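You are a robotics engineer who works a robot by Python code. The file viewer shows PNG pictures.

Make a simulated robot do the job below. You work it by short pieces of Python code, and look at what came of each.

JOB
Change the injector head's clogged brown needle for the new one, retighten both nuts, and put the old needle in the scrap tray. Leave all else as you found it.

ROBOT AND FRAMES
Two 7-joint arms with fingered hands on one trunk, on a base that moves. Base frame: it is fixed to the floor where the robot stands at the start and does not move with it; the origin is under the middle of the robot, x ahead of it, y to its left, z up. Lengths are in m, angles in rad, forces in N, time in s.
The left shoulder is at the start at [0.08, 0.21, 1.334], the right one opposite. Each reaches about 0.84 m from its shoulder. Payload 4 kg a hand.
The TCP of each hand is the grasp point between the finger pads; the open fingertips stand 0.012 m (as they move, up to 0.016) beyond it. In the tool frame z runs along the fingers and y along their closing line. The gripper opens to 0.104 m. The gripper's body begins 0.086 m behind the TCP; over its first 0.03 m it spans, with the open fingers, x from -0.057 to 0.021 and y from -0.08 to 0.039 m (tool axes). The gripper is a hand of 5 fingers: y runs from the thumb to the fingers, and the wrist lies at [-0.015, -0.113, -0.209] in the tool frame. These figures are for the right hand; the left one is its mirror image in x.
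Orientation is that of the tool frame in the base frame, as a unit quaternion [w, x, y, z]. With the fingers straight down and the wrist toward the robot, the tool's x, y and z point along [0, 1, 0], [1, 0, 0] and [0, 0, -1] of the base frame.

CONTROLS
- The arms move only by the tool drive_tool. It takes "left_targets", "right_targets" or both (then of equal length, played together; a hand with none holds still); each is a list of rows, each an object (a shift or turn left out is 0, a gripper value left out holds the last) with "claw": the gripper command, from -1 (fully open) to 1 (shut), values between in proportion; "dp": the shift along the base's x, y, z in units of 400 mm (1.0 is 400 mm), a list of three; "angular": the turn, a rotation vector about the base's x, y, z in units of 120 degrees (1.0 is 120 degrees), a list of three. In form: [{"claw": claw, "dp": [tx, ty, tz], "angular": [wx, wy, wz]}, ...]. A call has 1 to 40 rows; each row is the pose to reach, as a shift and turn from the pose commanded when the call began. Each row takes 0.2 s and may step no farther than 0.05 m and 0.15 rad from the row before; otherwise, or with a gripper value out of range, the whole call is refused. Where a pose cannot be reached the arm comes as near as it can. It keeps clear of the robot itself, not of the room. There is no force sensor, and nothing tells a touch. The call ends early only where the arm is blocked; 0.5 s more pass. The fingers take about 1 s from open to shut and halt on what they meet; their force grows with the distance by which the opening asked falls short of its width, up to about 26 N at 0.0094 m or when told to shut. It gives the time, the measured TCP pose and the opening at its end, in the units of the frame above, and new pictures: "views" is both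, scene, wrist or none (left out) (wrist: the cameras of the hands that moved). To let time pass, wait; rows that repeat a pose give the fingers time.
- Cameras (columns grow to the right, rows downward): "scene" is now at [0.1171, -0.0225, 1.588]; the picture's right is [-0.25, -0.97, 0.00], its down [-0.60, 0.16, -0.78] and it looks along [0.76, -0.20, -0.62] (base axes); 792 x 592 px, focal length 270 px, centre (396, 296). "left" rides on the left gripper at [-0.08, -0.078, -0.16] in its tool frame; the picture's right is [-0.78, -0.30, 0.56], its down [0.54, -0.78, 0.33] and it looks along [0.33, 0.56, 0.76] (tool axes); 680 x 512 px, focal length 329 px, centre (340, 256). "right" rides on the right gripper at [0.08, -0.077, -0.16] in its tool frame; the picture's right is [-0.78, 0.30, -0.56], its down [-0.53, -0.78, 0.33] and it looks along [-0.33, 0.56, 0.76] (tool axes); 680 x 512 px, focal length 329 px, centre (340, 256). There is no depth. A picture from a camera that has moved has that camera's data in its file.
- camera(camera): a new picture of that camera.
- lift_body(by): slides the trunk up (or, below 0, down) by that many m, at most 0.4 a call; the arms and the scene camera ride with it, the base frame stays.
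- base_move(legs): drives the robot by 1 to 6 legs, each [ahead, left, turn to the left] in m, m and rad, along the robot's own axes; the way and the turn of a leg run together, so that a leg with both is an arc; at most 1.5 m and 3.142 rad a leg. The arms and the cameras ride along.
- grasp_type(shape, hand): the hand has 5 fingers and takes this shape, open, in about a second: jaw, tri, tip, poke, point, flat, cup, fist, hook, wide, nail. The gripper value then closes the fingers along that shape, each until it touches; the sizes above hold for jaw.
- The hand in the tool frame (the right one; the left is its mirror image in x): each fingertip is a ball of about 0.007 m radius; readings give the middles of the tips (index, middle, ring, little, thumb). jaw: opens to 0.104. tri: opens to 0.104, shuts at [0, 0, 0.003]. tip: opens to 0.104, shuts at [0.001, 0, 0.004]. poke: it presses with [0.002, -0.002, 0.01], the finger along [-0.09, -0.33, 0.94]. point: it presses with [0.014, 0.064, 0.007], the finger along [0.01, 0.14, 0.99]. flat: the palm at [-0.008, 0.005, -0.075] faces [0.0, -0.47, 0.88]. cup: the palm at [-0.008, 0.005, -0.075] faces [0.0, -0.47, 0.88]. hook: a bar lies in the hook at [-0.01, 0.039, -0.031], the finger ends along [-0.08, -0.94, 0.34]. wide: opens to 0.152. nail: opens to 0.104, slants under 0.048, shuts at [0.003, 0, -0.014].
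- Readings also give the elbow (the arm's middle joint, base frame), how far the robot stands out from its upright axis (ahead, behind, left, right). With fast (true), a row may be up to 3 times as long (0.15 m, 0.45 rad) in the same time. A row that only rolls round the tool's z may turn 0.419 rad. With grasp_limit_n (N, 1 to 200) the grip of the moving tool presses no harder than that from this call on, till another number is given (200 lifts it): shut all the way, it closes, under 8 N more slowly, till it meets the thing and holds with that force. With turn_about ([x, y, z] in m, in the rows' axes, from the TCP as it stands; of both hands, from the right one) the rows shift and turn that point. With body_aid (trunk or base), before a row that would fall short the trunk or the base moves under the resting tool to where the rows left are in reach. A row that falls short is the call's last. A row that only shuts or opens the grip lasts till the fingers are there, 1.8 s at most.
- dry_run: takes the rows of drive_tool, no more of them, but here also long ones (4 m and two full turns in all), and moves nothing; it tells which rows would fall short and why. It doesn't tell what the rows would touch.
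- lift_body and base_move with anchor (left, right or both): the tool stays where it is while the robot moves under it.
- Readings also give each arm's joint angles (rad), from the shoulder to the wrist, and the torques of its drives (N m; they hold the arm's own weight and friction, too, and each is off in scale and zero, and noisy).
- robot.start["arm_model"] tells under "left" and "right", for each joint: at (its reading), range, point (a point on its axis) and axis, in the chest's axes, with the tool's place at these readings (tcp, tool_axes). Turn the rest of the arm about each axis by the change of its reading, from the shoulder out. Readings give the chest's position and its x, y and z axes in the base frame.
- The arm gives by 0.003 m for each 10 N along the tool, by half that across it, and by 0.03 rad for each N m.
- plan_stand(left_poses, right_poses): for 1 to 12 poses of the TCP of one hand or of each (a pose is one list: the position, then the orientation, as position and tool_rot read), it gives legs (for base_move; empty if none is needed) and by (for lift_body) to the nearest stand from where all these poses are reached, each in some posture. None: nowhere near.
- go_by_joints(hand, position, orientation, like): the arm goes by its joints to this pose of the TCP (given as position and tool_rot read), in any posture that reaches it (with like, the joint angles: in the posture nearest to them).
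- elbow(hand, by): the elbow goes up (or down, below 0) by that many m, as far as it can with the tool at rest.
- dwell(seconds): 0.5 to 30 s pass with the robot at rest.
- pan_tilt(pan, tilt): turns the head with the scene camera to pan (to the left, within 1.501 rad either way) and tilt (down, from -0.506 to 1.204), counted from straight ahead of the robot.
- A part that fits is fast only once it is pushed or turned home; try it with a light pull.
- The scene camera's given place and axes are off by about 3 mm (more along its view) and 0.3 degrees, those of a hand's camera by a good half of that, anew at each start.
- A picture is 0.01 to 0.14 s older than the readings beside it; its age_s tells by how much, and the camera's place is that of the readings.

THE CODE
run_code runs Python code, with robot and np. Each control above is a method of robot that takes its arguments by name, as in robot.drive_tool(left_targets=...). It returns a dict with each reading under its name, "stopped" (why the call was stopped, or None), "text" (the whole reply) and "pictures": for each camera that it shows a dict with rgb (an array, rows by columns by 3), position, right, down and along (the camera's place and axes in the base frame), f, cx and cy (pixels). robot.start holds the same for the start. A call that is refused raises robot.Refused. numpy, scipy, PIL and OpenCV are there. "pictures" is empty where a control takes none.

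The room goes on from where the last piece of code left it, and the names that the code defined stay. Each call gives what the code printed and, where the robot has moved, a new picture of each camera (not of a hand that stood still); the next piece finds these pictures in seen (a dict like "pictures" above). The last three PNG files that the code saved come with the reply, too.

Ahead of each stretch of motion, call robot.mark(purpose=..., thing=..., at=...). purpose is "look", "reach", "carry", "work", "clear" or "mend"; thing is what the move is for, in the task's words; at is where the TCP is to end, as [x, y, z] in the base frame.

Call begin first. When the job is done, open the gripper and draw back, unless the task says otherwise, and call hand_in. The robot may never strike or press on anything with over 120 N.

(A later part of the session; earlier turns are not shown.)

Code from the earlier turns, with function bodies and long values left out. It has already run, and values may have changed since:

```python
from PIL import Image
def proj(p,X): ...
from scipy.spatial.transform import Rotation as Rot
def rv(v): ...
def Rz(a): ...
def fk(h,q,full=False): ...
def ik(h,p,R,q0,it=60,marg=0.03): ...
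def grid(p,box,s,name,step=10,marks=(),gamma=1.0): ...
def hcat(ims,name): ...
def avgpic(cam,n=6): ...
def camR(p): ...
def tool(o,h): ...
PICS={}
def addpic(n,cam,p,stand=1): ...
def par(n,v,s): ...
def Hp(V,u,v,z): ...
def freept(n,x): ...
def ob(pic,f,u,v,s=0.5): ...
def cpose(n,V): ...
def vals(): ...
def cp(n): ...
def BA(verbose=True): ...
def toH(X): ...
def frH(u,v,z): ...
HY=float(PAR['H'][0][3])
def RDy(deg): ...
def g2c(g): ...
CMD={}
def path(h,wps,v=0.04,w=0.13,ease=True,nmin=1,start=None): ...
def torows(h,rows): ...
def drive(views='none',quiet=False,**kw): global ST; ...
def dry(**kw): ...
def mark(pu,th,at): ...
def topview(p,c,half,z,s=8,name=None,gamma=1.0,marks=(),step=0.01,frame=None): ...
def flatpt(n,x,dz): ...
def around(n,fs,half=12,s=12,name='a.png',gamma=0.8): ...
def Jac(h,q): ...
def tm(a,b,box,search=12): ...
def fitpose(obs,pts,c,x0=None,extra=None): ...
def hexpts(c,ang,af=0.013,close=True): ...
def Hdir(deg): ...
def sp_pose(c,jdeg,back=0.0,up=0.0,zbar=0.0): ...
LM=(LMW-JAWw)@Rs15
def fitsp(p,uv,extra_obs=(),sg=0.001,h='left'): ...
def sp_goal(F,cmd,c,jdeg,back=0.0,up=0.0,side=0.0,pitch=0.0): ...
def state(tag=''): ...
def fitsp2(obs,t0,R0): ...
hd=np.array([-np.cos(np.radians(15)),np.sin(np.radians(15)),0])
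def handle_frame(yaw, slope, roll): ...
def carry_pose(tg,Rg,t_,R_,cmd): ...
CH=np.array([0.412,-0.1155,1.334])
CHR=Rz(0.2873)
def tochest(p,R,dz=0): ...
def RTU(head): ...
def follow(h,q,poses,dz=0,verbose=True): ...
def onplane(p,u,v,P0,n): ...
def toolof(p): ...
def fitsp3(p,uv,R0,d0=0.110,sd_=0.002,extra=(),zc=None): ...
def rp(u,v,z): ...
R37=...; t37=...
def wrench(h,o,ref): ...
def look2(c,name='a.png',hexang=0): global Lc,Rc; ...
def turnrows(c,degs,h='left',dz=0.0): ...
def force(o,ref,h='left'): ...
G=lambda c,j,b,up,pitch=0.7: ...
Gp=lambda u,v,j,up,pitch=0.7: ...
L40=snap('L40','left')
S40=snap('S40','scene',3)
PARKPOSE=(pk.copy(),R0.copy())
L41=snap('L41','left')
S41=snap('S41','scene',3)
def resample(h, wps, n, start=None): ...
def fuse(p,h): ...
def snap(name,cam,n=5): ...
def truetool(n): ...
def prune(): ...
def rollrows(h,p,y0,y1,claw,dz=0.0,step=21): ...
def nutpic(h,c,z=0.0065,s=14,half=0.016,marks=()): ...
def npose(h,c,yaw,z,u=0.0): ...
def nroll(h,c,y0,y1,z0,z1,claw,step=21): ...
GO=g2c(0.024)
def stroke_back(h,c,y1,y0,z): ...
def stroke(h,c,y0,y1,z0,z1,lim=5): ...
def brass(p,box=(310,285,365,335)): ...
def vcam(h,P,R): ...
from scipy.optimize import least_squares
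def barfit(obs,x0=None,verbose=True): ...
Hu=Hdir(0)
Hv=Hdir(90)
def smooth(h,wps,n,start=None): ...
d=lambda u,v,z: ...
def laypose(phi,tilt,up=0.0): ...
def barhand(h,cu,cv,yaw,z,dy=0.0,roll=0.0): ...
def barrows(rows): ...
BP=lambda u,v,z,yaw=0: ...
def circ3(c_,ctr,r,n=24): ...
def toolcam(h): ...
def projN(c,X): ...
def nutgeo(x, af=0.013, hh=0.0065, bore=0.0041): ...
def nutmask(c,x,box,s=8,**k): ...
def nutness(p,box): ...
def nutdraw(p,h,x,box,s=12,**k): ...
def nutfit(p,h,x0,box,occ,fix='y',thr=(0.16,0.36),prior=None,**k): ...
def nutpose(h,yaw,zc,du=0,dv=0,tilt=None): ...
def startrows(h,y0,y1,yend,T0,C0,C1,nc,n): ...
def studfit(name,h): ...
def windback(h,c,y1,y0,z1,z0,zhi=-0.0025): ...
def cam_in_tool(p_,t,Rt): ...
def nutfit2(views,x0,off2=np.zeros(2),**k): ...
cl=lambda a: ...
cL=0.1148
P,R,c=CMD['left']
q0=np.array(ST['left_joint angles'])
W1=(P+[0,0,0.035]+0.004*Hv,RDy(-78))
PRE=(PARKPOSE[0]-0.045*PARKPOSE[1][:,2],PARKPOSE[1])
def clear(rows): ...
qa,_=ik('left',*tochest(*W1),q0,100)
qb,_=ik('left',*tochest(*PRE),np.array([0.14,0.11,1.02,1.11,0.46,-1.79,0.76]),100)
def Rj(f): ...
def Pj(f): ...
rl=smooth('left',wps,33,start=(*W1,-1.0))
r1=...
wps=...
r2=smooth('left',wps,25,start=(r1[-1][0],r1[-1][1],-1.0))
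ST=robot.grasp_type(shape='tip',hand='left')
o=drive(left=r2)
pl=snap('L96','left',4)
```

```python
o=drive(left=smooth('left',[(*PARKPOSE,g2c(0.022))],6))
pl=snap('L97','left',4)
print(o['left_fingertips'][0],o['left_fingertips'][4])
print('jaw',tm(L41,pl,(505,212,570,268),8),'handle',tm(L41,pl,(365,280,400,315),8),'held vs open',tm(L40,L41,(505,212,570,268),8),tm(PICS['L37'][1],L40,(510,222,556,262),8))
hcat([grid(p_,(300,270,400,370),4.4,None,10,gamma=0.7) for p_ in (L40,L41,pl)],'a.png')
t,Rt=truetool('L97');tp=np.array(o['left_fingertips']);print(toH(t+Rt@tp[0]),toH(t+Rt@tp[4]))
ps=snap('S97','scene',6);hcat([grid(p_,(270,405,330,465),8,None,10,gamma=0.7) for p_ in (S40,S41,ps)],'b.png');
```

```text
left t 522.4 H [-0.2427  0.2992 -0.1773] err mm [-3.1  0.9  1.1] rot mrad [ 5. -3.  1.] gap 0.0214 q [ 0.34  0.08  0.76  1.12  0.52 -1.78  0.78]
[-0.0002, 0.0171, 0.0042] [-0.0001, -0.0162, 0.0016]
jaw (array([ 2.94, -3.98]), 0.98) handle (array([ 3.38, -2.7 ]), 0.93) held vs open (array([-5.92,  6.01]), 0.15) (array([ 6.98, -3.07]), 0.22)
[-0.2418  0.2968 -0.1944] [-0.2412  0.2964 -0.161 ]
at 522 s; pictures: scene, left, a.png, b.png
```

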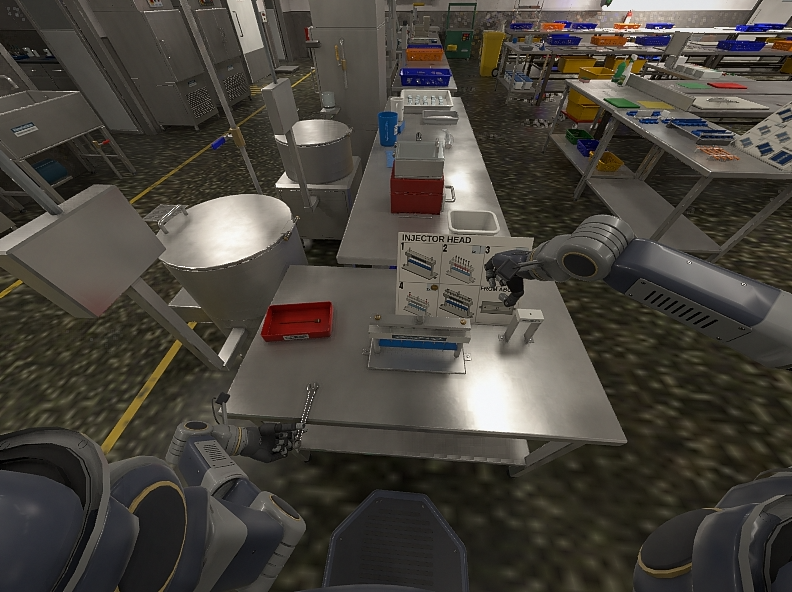

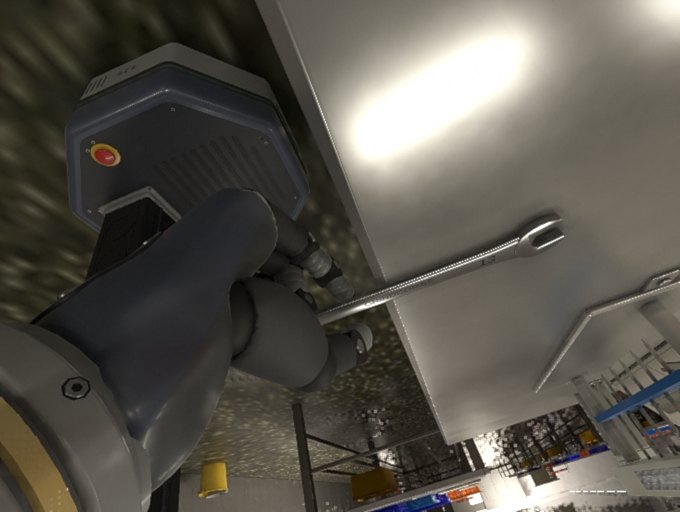

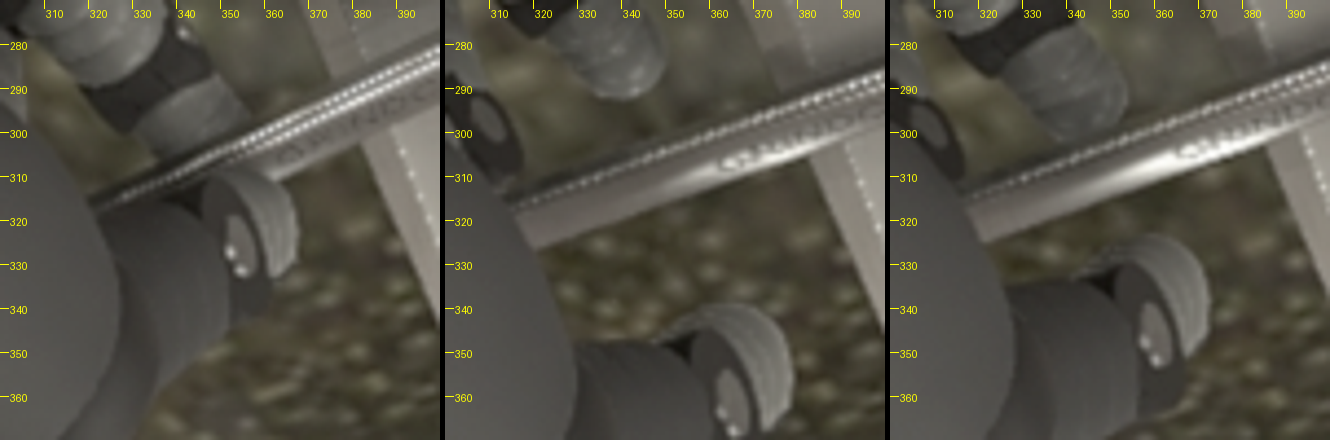

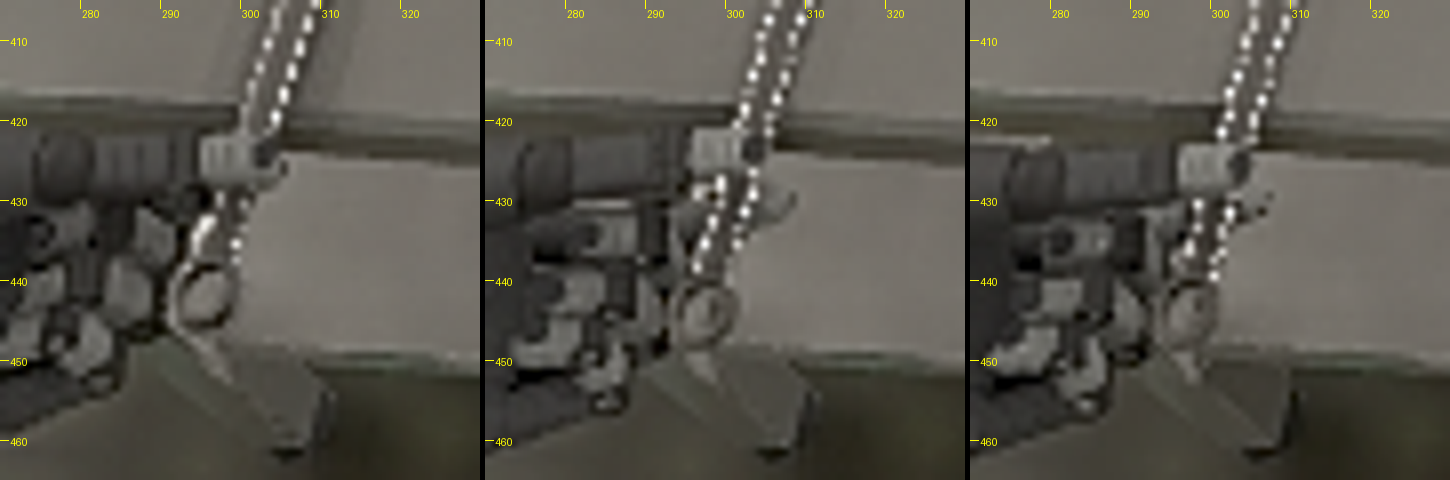

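```python
s_=cp('S97');q=cp('L97');q6=cp('L96')
tp=np.array(ST['left_fingertips']);t,Rt=truetool('L97')
L_=lambda v,z:np.array([frH(u,v,z) for u in(-0.265,-0.20)])
mk=lambda c_,v,z:np.array([proj(c_,X) for X in L_(v,z)])
ims=[]
for v0,z0 in((0.300,-0.1772),):
    ims.append(grid(ps,(285,405,320,455),11,None,5,gamma=0.7,marks=[mk(s_,v0+0.005,z0),mk(s_,v0-0.005,z0),proj(s_,t+Rt@tp[4]),proj(s_,t+Rt@tp[0])]))
    ims.append(grid(pl,(330,280,400,330),11,None,5,gamma=0.7,marks=[mk(q,v0+0.005,z0),mk(q,v0-0.005,z0),mk(q,v0+0.005,z0-0.004)]))
hcat(ims,'a.png')
hcat([grid(PICS['L96'][1],(345,295,425,345),9,None,5,gamma=0.7,marks=[mk(q6,v0+0.005,z0),mk(q6,v0-0.005,z0),mk(q6,v0+0.005,z0-0.004)]),topview(cp('L82'),(-0.19,0.30),(0.08,0.02),z0,s=3,step=0.01,gamma=0.7),topview(cp('L83'),(-0.19,0.30),(0.1,0.02),z0,s=3,step=0.01,gamma=0.7),topview(cp('R47'),(-0.19,0.30),(0.1,0.02),z0,s=3,step=0.01,gamma=0.7)],'b.png');
```

```text
at 522 s; pictures: a.png, b.png
```

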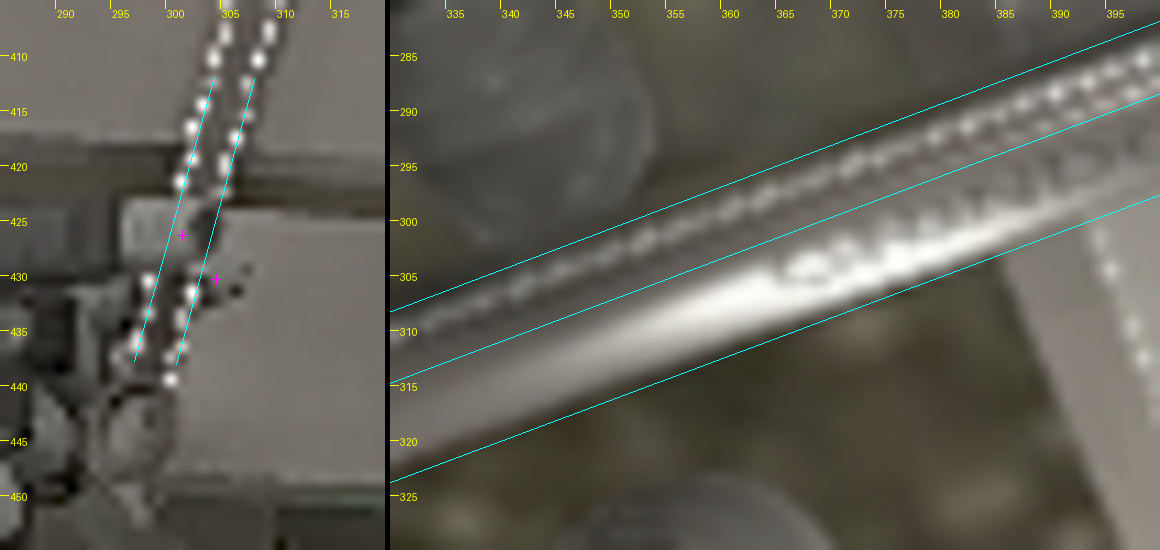

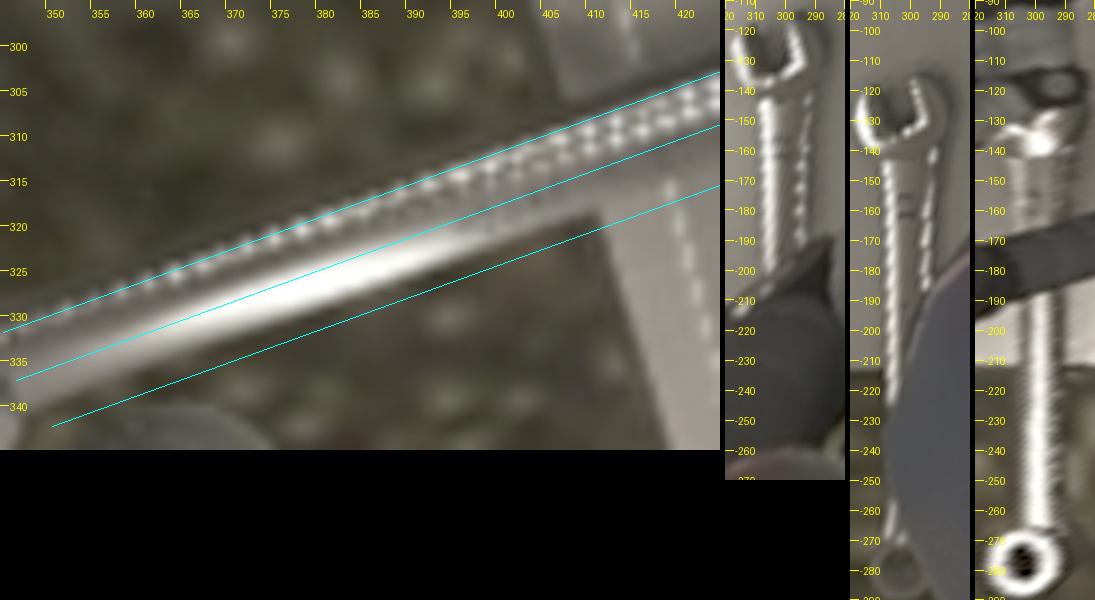

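```python
t7,R7_=truetool('L37')
for d0 in (0.10,0.107,0.114): print(d0,(R7_.T@(t37+R37@(hd*d0+[0,0,0.003])-t7)*1e3).round(1))
print('normal in tool',R7_.T@R37[:,2],'tips',PICS['L37'][1].get('tips'))
print('now',[(Rt.T@(frH(u,0.3007,-0.179)-t)*1e3).round(1) for u in(-0.235,-0.242)])
c37=cp('L37');hl_=lambda s,dz:np.array([proj(c37,t37+R37@(hd*d_+np.cross([0,0,1],hd)*s+[0,0,dz])) for d_ in(0.05,0.125)])
grid(PICS['L37'][1],(310,265,430,335),9,'a.png',5,gamma=0.7,marks=[hl_(0.005,0.0045),hl_(-0.005,0.0045),hl_(-0.005,0.001)]);
```

```text
0.1 [-12.8   1.1   3.1]
0.107 [-6.2  1.4  0.9]
0.114 [ 0.5  1.6 -1.3]
normal in tool [ 0.0079 -0.9955 -0.0941] tips [[-0.0025  0.0071  0.003 ]
 [ 0.0086 -0.0026 -0.0586]
 [ 0.0263 -0.0041 -0.0644]
 [ 0.037  -0.0054 -0.0704]
 [-0.0015 -0.0046  0.0009]]
now [array([-7.6,  1.8,  1.2]), array([-1. ,  2.1, -1. ])]
at 522 s; pictures: a.png
```

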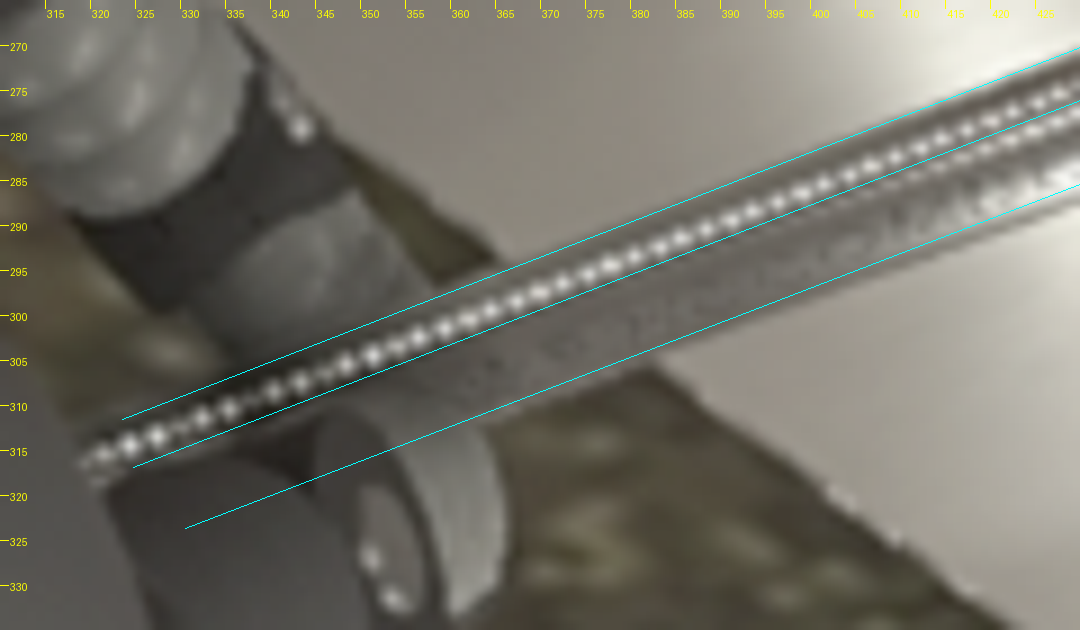

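```python
P,R,c=CMD['left'];Pg=P+0.001*Hu+0.0005*Hv+[0,0,-0.0005]
o=drive(left=[(Pg,R,c),(Pg,R,1.0)],grasp_limit_n=200)
pl0=snap('L98','left',3);print(o['left_fingertips'][0],o['left_fingertips'][4])
GRABPOSE=(Pg.copy(),R.copy())
mark('carry','spanner',G(0.1148,36,0,0)[0])
o=drive(left=[(Pg+[0,0,z],R,1.0) for z in (0.003,0.009,0.018,0.028,0.036,0.04)])
print(o['left_fingertips'][0],o['left_fingertips'][4])
fr_=[robot.camera(camera='left')['pictures']['left'] for k in range(6)]
hcat([grid(pl0,(300,190,600,350),2.2,None,20,gamma=0.7),grid(fr_[0],(300,190,600,350),2.2,None,20,gamma=0.7)],'a.png')
hcat([grid(f_,(490,190,590,290),2.2,None,20,gamma=0.7) for f_ in fr_],'b.png');
```

```text
left t 523.9 H [-0.2407  0.3007 -0.1784] err mm [-2.1  1.8  0.5] rot mrad [ 5. -1. -0.] gap 0.0 q [ 0.34  0.09  0.76  1.11  0.52 -1.78  0.78]
[-0.0018, 0.0041, 0.004] [0.0006, -0.0084, 0.0021]
left t 525.6 H [-0.2407  0.3    -0.1368] err mm [-2.1  1.1  2.1] rot mrad [1. 1. 3.] gap 0.0 q [ 0.31  0.04  0.75  1.28  0.59 -1.88  0.89]
[-0.0018, 0.0041, 0.004] [-0.0008, -0.0079, 0.0014]
at 526 s; pictures: scene, left, a.png, b.png
```

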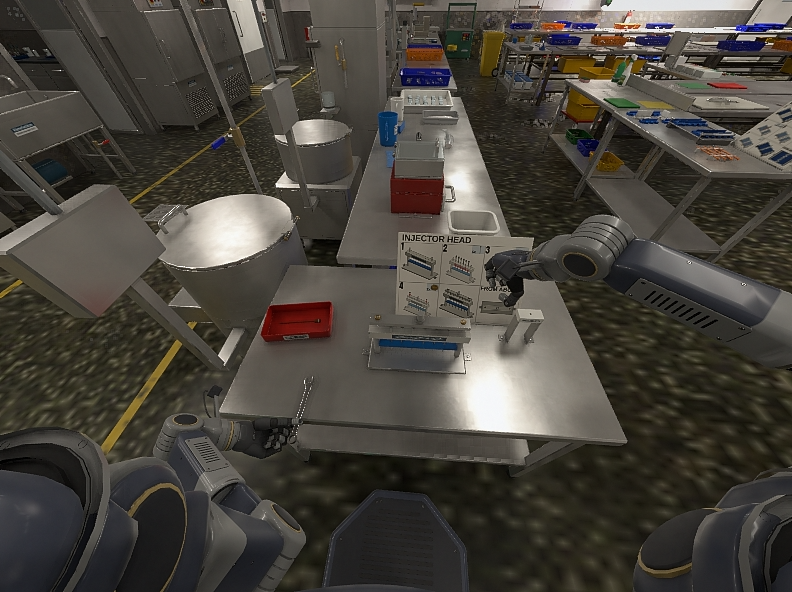

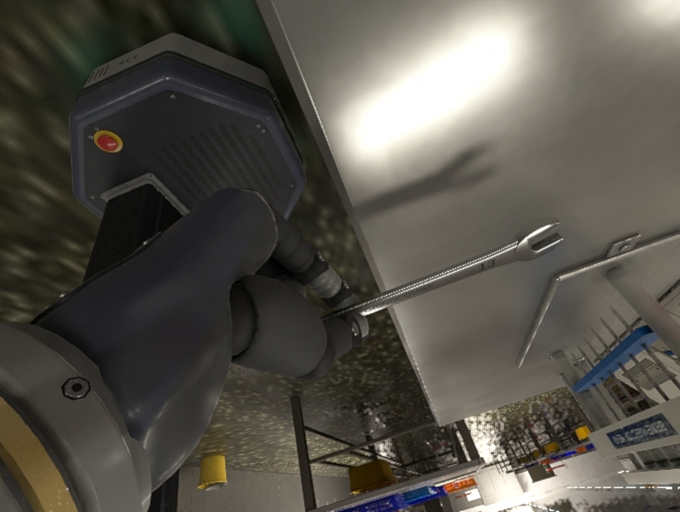

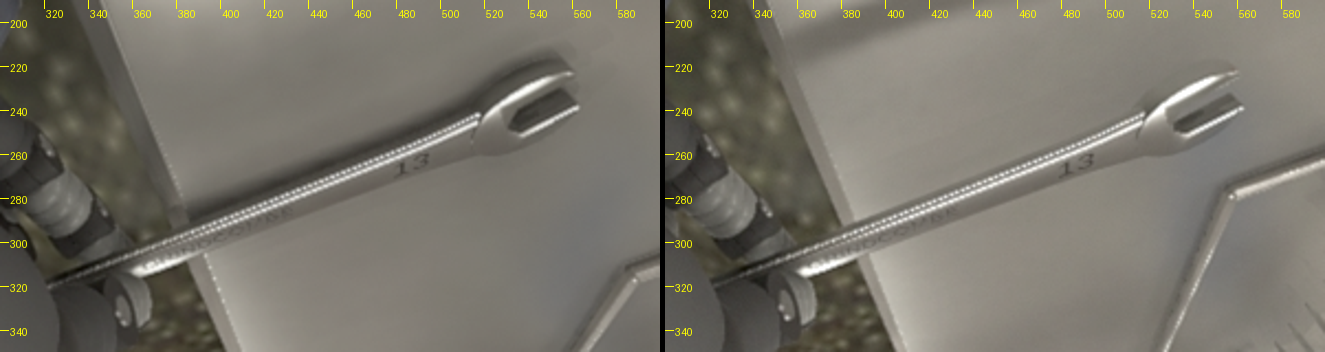

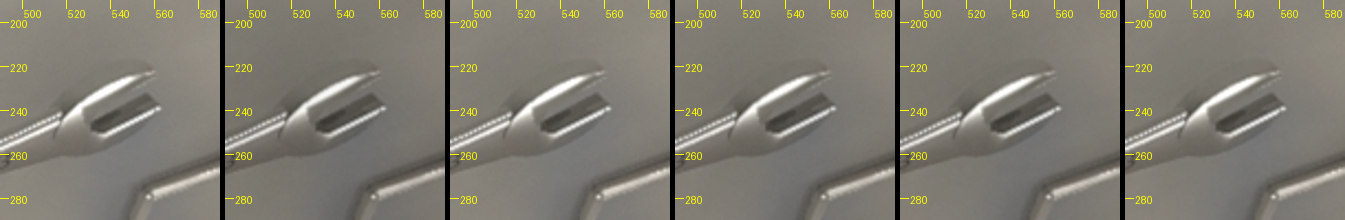

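```python
HV=G(cL,36,0.026,0.014)
rl=smooth('left',[(*Gp(-0.122,0.27,16,-0.06),1.0),(*Gp(-0.095,0.20,21,0.012),1.0),(*Gp(-0.05,0.125,31,0.024),1.0),(*HV,1.0)],18)
dry(left=rl)
o=drive(left=rl)
print(o['left_fingertips'][0],o['left_fingertips'][4])
pl=snap('L99','left',4);pr=snap('R78','right',4)
hcat([grid(pl,(470,180,620,290),5,None,10,gamma=0.7),topview(cp('R78'),(-0.018,0.105),(0.035,0.03),0.017,s=8,step=0.005,gamma=0.7)],'a.png');
```

```text
every row is in reach
left fingertips at the last pose, as now bent (base frame): [[0.811, 0.033, 0.996], [0.754, 0.059, 1.008], [0.739, 0.048, 1.011], [0.729, 0.041, 1.014], [0.81, 0.033, 1.008]]
left t 529.4 H [-0.1273  0.0582  0.0175] err mm [-2.1  0.7 -0.2] rot mrad [ 4.  3. -1.] gap 0.0 q [-0.03 -0.2  -0.12  2.    0.54 -1.19  2.39]
[-0.0018, 0.0041, 0.004] [-0.0008, -0.0079, 0.0014]
at 529 s; pictures: scene, left, a.png
```

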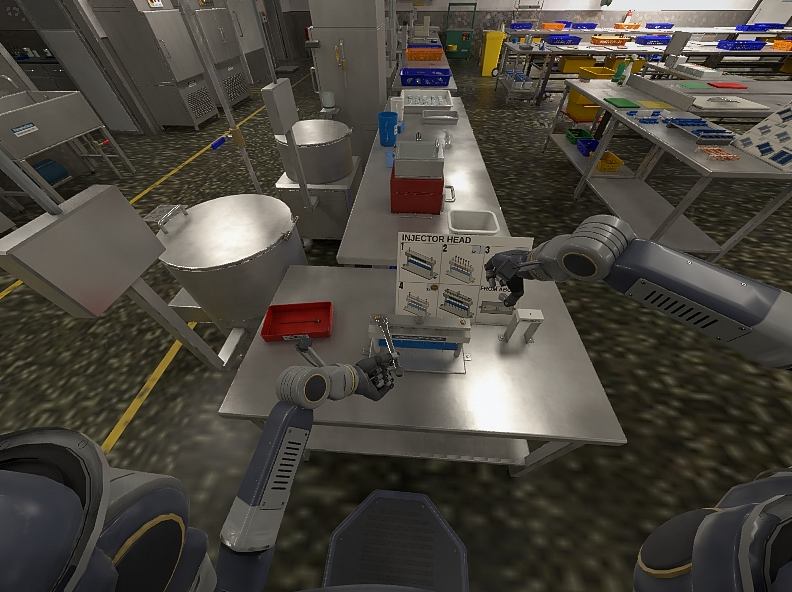

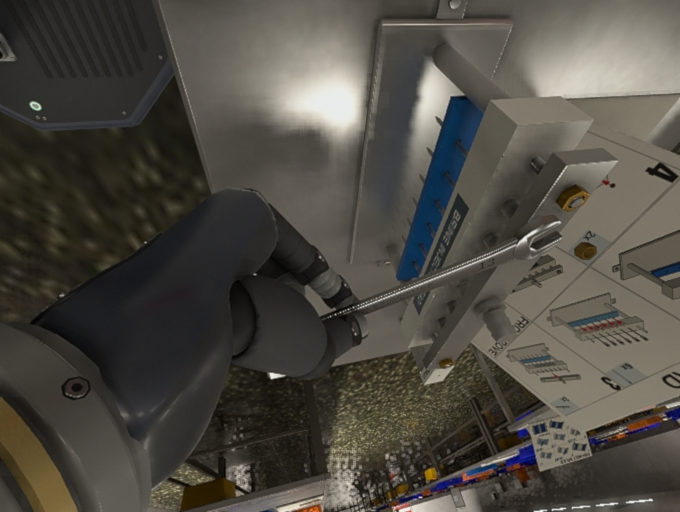

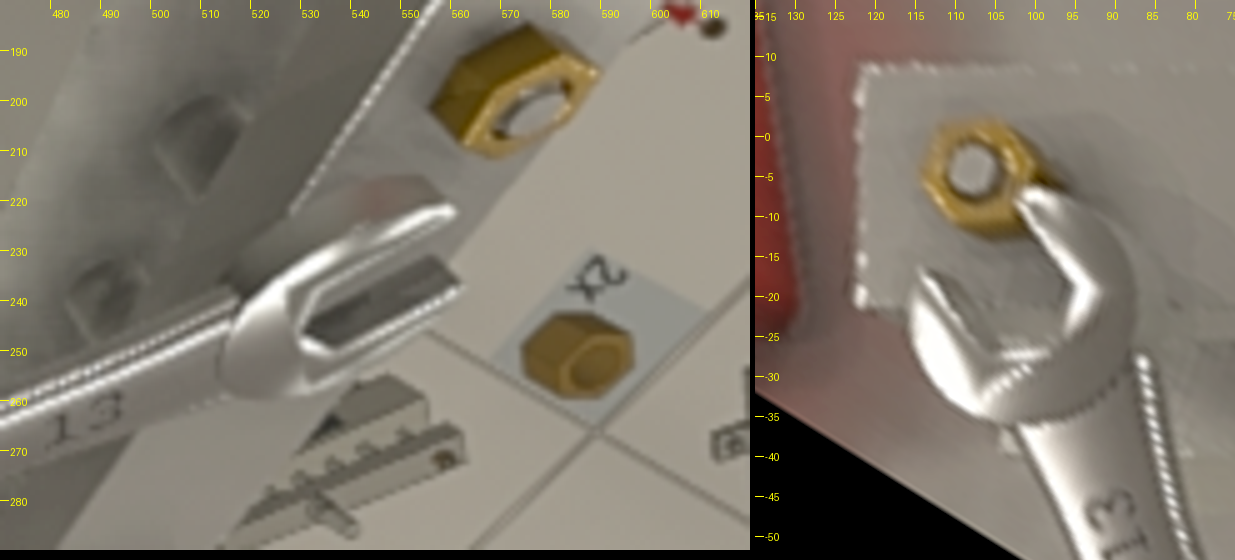

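```python
def spfit(views,x0):
    """views: (cam, bias, {landmark: pixel}); x = jaw centre in H, rotvec after yaw"""
    def res(x):
        R_=Rz(x[5])@rv([0,x[4],0])@rv([x[3],0,0]);out=[]
        for c_,bias,uv in views:
            for i,px in uv.items(): out+=list(proj(c_,frH(*(x[:3]+R_@LM[i])))+bias-np.array(px))
        return out
    s=least_squares(res,x0,x_scale=[1,1,1,20,20,20],loss='soft_l1');x=s.x
    print('jaw mm',(x[:3]*1e3).round(1),'roll,pitch,yaw',np.degrees(x[3:]).round(1),'res',np.round(s.fun,1))
    return frH(*x[:3]),Rz(HY+x[5])@rv([0,x[4],0])@rv([x[3],0,0])
q=cp('L99');p=cp('R78');tv=lambda u,v,z=0.017:proj(p,frH(u/1e3,v/1e3,z))
ST_=frH(0,cL,0.0072)
bq=np.array([576.7,202.7])-proj(q,ST_);bp=tv(-4.0,107.8)-proj(p,ST_);print(bq,bp)
F99=spfit([(q,bq,{0:(561,222),1:(562.5,237),2:(487,263.5),3:(530.5,241.5),4:(534,254),5:(517,244),6:(516,258)}),
           (p,bp,{0:tv(-16.3,114.3),1:tv(-6.5,101.5),2:tv(-49,91),3:tv(-29,105.5),4:tv(-19.5,94.5),5:tv(-36,103),6:tv(-28,87.5)})],np.array([-0.02,0.1,0.014,0,0,0.63]))
cmd99=(CMD['left'][0].copy(),CMD['left'][1].copy())
mk=lambda c_,b_:[proj(c_,F99[0]+F99[1]@l)+b_ for l in LM]
hcat([grid(pl,(470,200,580,280),6,None,10,gamma=0.7,marks=mk(q,bq)),grid(pr,(0,60,90,130),7,None,10,gamma=0.7,marks=mk(p,bp))],'a.png');
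```

```text
[-0.8399 -0.6166] [ 0.0454 -0.3369]
jaw mm [-21.  101.   13.7] roll,pitch,yaw [ 0.5  1.2 34.2] res [ 0.1  1.3 -1.  -0.1 -8.9  3.6  4.9 -2.5  2.6 -3.2 -0.  -0.8  0.3  1.6  0.5  0.3 -2.2 -0.1 -2.4  5.6  2.5 -1.3  0.  -0.3 -0.9  0.1  1.8  1.7]
at 529 s; pictures: a.png
```

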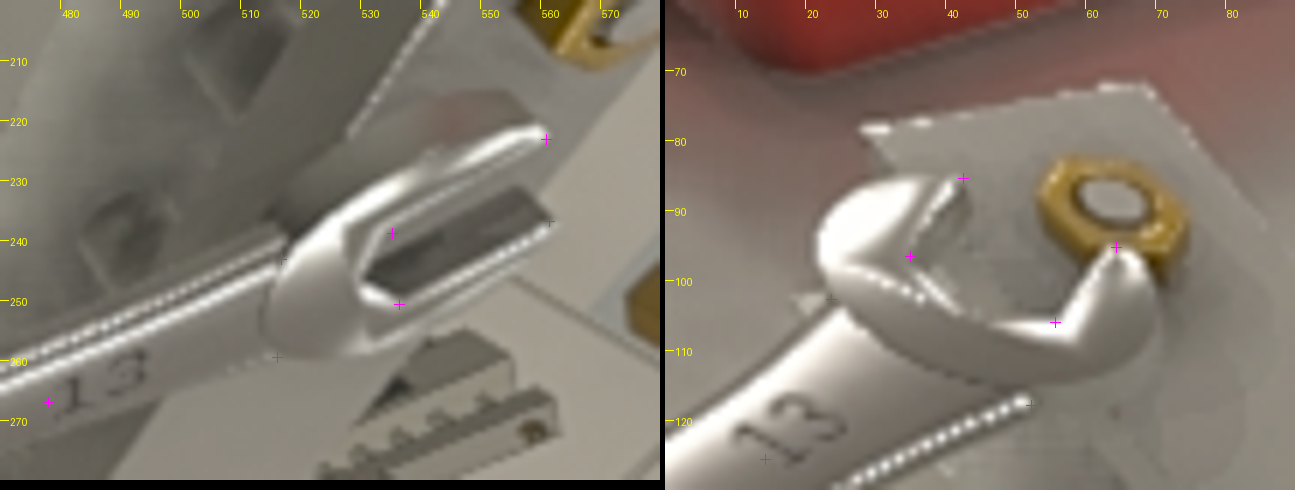

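```python
G2=lambda c,j,b,up,side=0.0,pitch=0.7:sp_goal(F99,cmd99,(0,c),j,b,up,side=side,pitch=pitch)
o=drive(left=[(*G2(cL,35.5,0.022,0.008),1.0),(*G2(cL,36,0.0195,0.003),1.0),(*G2(cL,36,0.0185,0.0),1.0)])
TQS=np.array(o['left_joint torques'])
def look3(c,hexang,tag,name='a.png'):
    pl=snap('L'+tag,'left',3);pr=snap('R'+tag,'right',4);p=cp('R'+tag)
    hcat([grid(pl,(490,190,610,290),5.5,None,10,gamma=0.7),topview(p,(-0.008,c),(0.028,0.026),0.006,10,None,0.7,marks=[hexpts((0,c),hexang)],step=0.005)],name)
look3(cL,36,'100')
```

```text
left t 530.5 H [-0.1195  0.058   0.0031] err mm [-1.8  0.9  0.1] rot mrad [1. 3. 1.] gap 0.0 q [-0.03 -0.21 -0.13  1.96  0.53 -1.1   2.39]
at 530 s; pictures: scene, left, a.png
```

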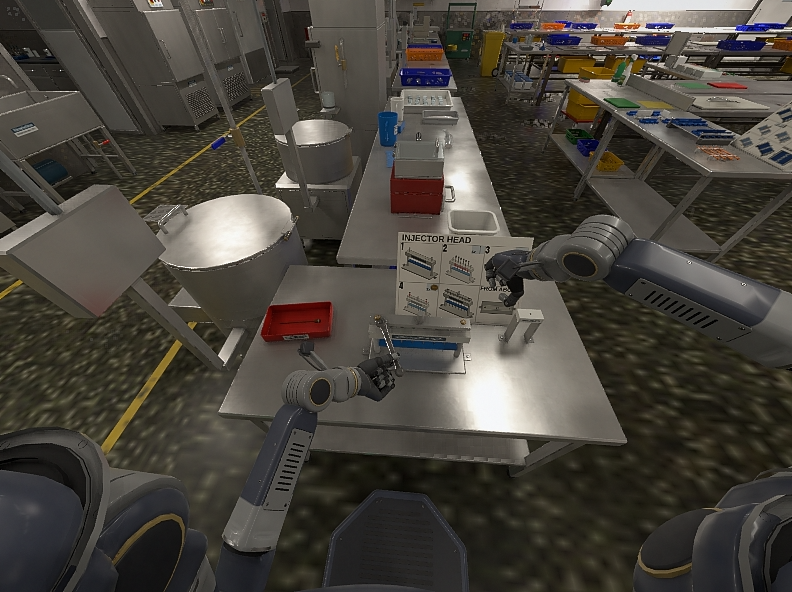

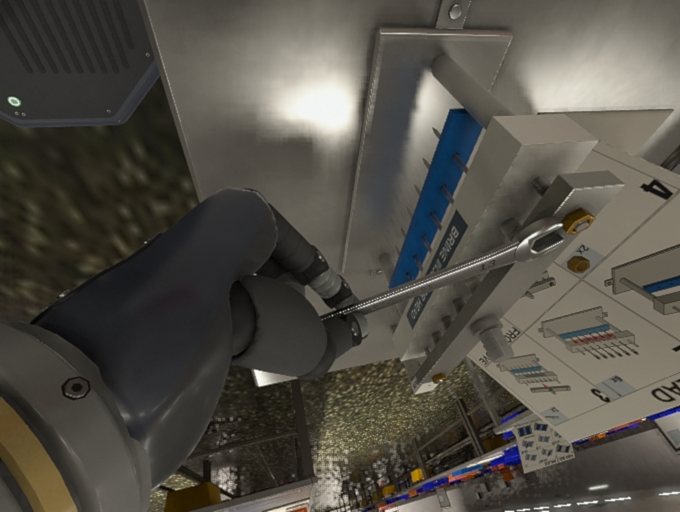

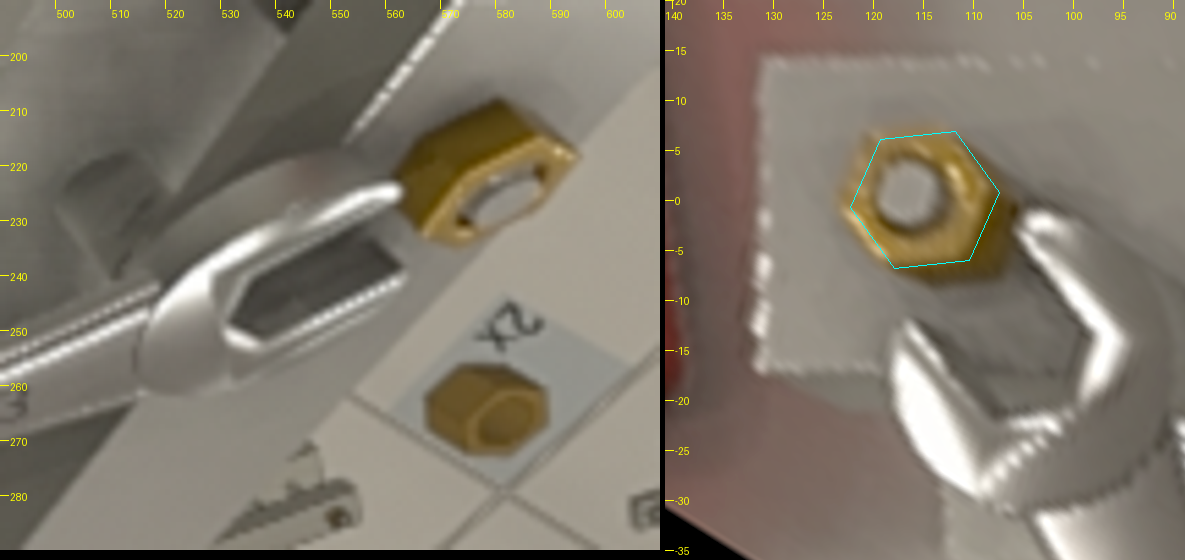

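```python
mark('work','left nut',G2(cL,20,0,0)[0])
o=drive(left=[(*G2(cL,36,b,0.0002,side=-0.0008),1.0) for b in (0.015,0.011,0.007,0.003,0.0003,-0.0003)])
print(force(o,TQS),o['left_fingertips'][0],o['left_fingertips'][4])
look3(cL,36,'101')
```

```text
left t 531.8 H [-0.1045  0.0678  0.0051] err mm [-2.5  0.3  1.9] rot mrad [1. 3. 1.] gap 0.0 q [-0.02 -0.16 -0.11  1.92  0.56 -1.14  2.36]
[ 2.4  0.8 -0. ] [-0.0018, 0.0041, 0.004] [-0.0008, -0.0079, 0.0014]
at 532 s; pictures: scene, left, a.png
```

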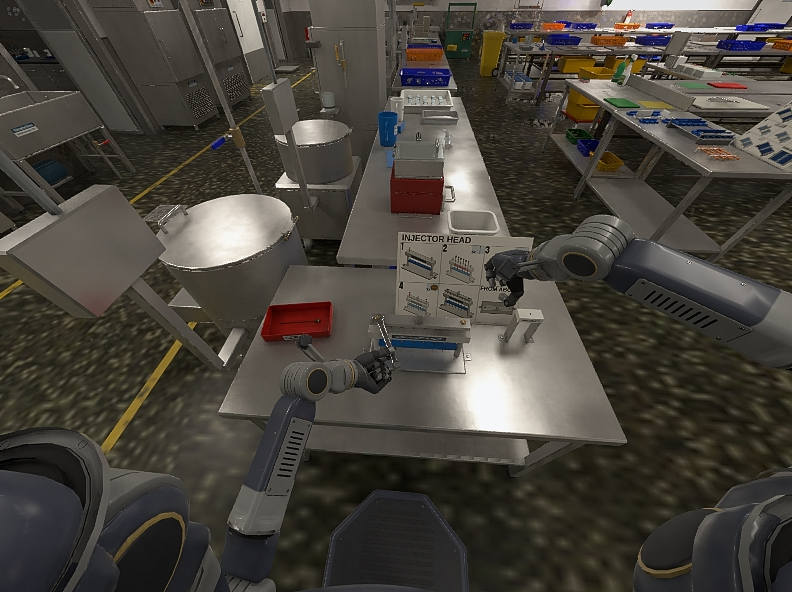

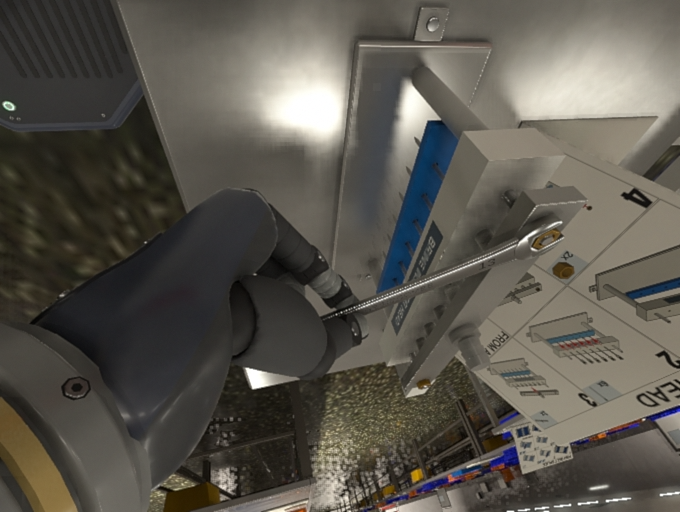

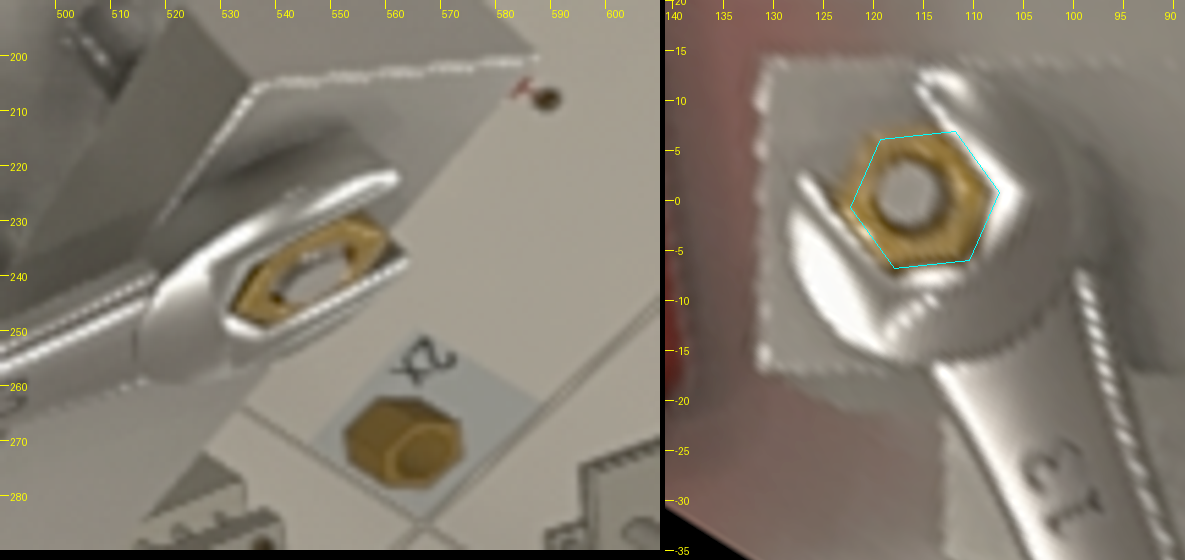

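```python
TQS2=np.array(ST['left_joint torques']);JD=36.0
def tang(o,c,ref):
    F=force(o,ref);r_=toH(tool(o,'left')[0])[:2]-[0,c];return F,round(float(r_[0]*F[1]-r_[1]*F[0]),2)
def jawang(o): 
    return round(float(np.degrees(Rot.from_matrix(Rz(-HY)@tool(o,'left')[1]@cmd99[1].T@F99[1]).as_euler('ZYX')[0])),1)
o=drive(left=turnrows(cL,[-1.5,-3.5,-5.5,-7],dz=-0.001));JD-=7
print(JD,jawang(o),tang(o,cL,TQS2),o['left_fingertips'][0],o['left_fingertips'][4])
look3(cL,JD,'102')
```

```text
left t 532.9 H [-0.1099  0.0809  0.0029] err mm [-2.9  0.6  0.7] rot mrad [ 5.  2. -2.] gap 0.0 q [ 0.02 -0.12 -0.03  1.89  0.69 -1.28  2.16]
29.0 28.9 (array([-0.3,  0. ,  0. ]), -0.01) [-0.0018, 0.0041, 0.004] [-0.0008, -0.0079, 0.0014]
at 533 s; pictures: scene, left, a.png
```

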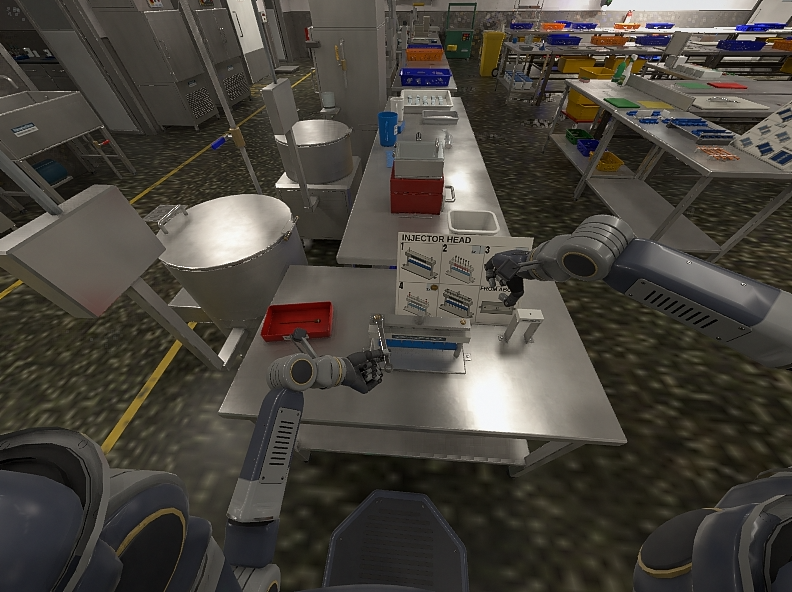

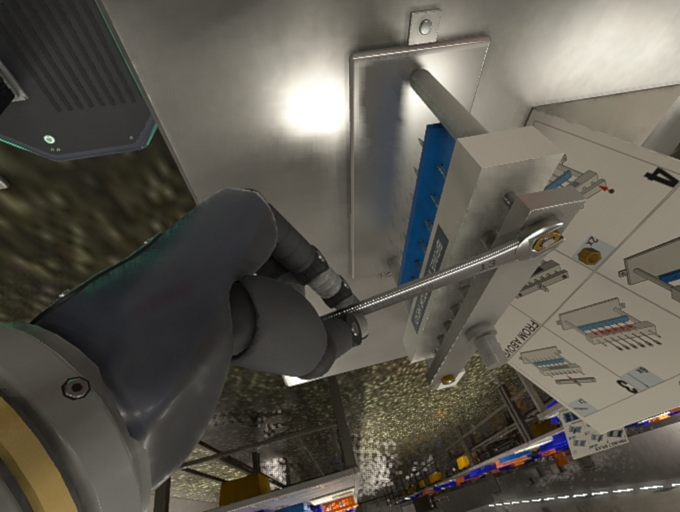

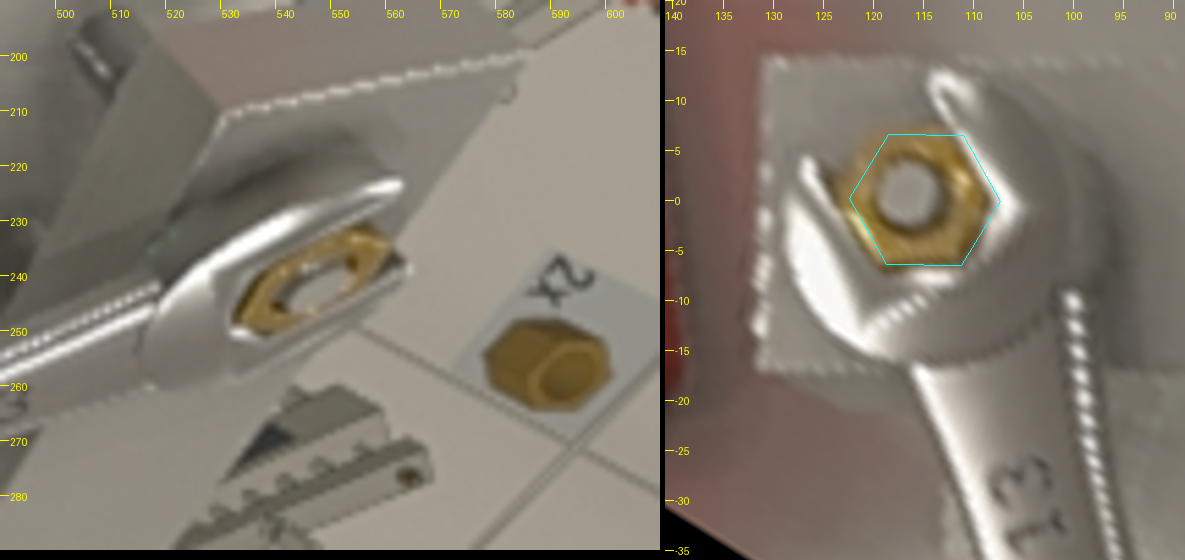

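```python
for k in range(6):
    o=drive(left=turnrows(cL,[-2,-4]),quiet=True);JD-=4
    F,T=tang(o,cL,TQS2);e=Rz(-HY)@(tool(o,'left')[0]-CMD['left'][0])*1e3
    print(JD,jawang(o),F,T,e.round(1),o['left_fingertips'][0],o['left_fingertips'][4],o['time'])
    if T<-0.4 or e[1]<-2.0: break
look3(cL,JD,'103')
```

```text
25.0 24.9 [-0.5  0.7  1.2] -0.09 [-2.5  0.1  1.7] [-0.0018, 0.0041, 0.004] [0.0001, -0.008, 0.0022] 533.8
21.0 21.0 [-0.7  0.4  1.8] -0.06 [-3.   0.6 -0.8] [-0.0018, 0.0041, 0.004] [0.0001, -0.008, 0.0022] 534.5
17.0 16.8 [-0.5 -0.1  1.4] 0.01 [-2.5  1.4  1.1] [-0.0018, 0.0041, 0.004] [0.0001, -0.008, 0.0022] 535.2
13.0 13.0 [-0.6  0.5  2.8] -0.06 [-2.9  1.7  1.3] [-0.0018, 0.0041, 0.004] [0.0001, -0.008, 0.0022] 536.3
9.0 9.3 [ 1.  -0.5  2.2] 0.05 [-1.8  1.1  2.1] [-0.0018, 0.0041, 0.004] [0.0001, -0.008, 0.0022] 537.1
5.0 5.1 [-0.2 -0.8  2.1] 0.09 [-2.7  1.8  1.9] [-0.0018, 0.0041, 0.004] [-0.0011, -0.0086, 0.0032] 538.0
at 538 s; pictures: scene, left, a.png
```

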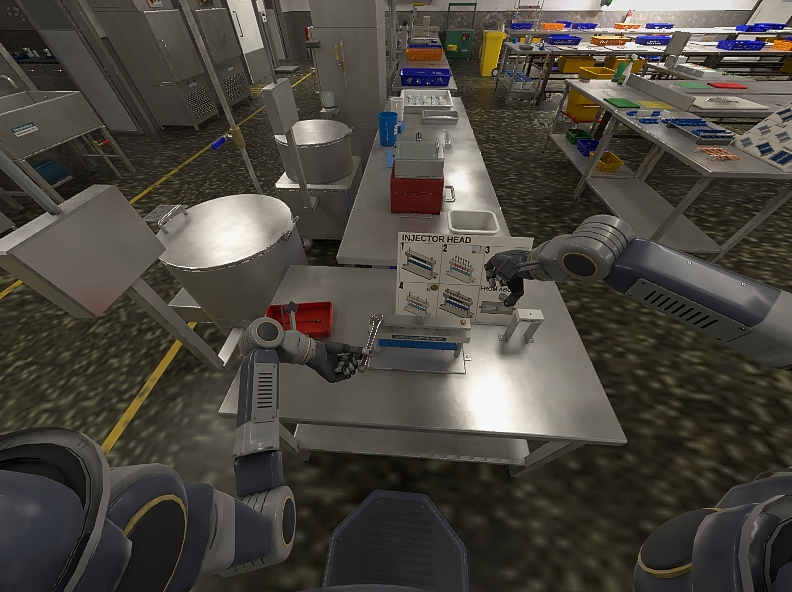

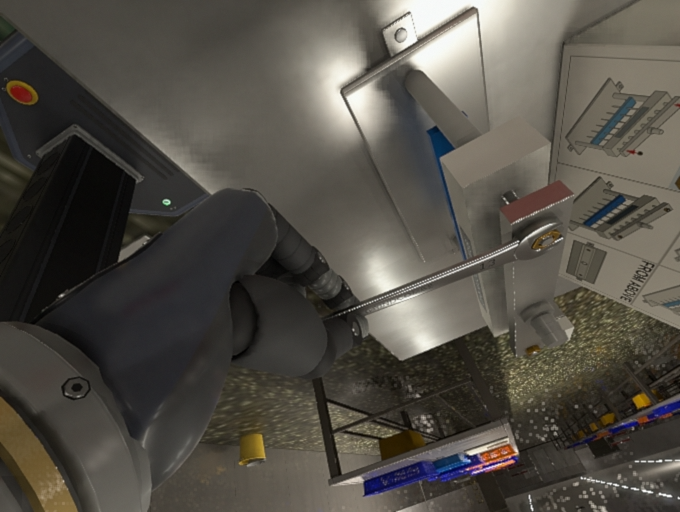

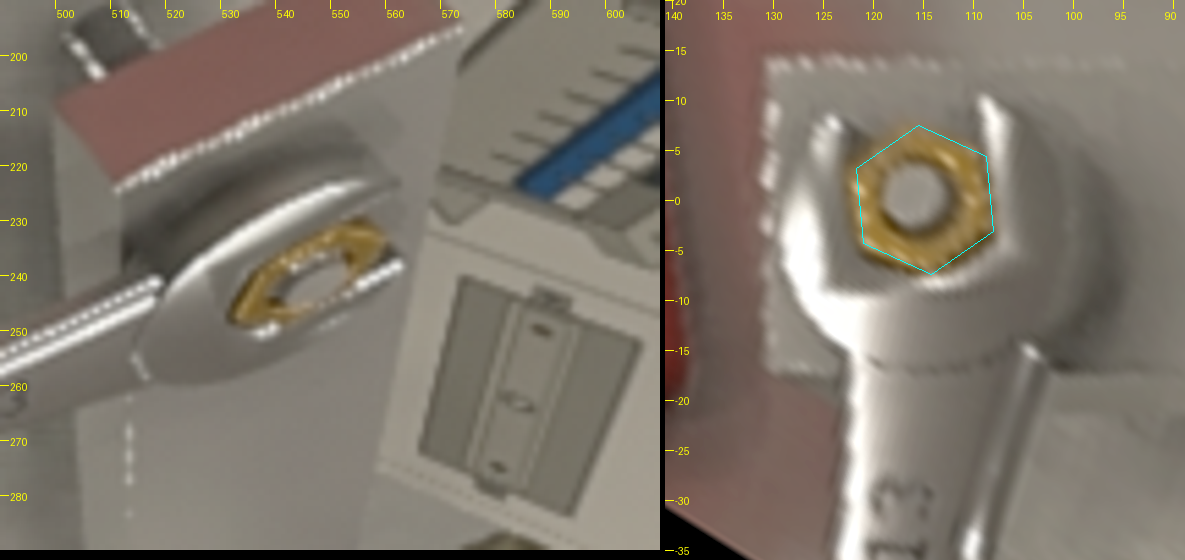

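```python
dry(left=turnrows(cL,list(range(-4,-64,-4))))
for k in range(6):
    o=drive(left=turnrows(cL,[-2.5,-5]),quiet=True);JD-=5
    F,T=tang(o,cL,TQS2);e=Rz(-HY)@(tool(o,'left')[0]-CMD['left'][0])*1e3
    print(JD,jawang(o),F,T,e.round(1),o['left_fingertips'][0],o['left_fingertips'][4],o['time'],np.round(o['left_joint angles'],2))
    if T<-0.3 or e[1]<-1.5 or o['stopped']: break
look3(cL,JD,'104')
```

```text
left hand would fall short: row 15 (row 15: joint 4 at its end (1 is at the shoulder); short by 0.008 m and 0.07 rad; the last pose is in reach with the trunk moved by -0.05 m; with body_aid the robot looks for a place from which the rows are in reach)
left fingertips at the last pose, as now bent (base frame): [[0.836, 0.206, 0.98], [0.861, 0.264, 0.992], [0.85, 0.279, 0.994], [0.843, 0.289, 0.997], [0.835, 0.206, 0.992]]
0.0 0.3 [-0.8  0.2  3.1] -0.0 [-1.9  1.6  1.7] [-0.0018, 0.0041, 0.004] [-0.0012, -0.0087, 0.0024] 538.9 [ 0.19  0.22  0.12  1.56  0.84 -1.86  1.6 ]
-5.0 -4.9 [-0.9  0.1  4.1] 0.02 [-1.8  0.4  1.6] [-0.0018, 0.0041, 0.004] [-0.0012, -0.0087, 0.0024] 539.6 [ 0.22  0.29  0.11  1.47  0.83 -1.94  1.52]
-10.0 -9.6 [-2.1  1.   4.4] -0.02 [-2.6 -0.7  0.2] [-0.0018, 0.0041, 0.004] [-0.0012, -0.0087, 0.0024] 540.5 [ 0.24  0.36  0.1   1.38  0.81 -1.99  1.43]
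-15.0 -14.5 [-0.8  1.1  5.7] -0.07 [-4.1  1.5  0.4] [-0.0018, 0.0041, 0.004] [-0.0012, -0.0087, 0.0024] 541.2 [ 0.36  0.43 -0.06  1.29  0.85 -2.01  1.39]
-20.0 -19.7 [-0.6  2.7  6.4] -0.23 [-1.9  2.4  0. ] [-0.0018, 0.0041, 0.004] [-0.0012, -0.0087, 0.0024] 542.0 [ 0.44  0.52 -0.19  1.17  0.9  -2.02  1.32]
-25.0 -24.7 [-0.3  2.8  7.3] -0.24 [-1.6  1.9  1.2] [-0.0018, 0.0041, 0.004] [-0.0012, -0.0087, 0.0024] 542.7 [ 0.49  0.61 -0.32  1.06  0.96 -2.02  1.26]
at 543 s; pictures: scene, left, a.png
```

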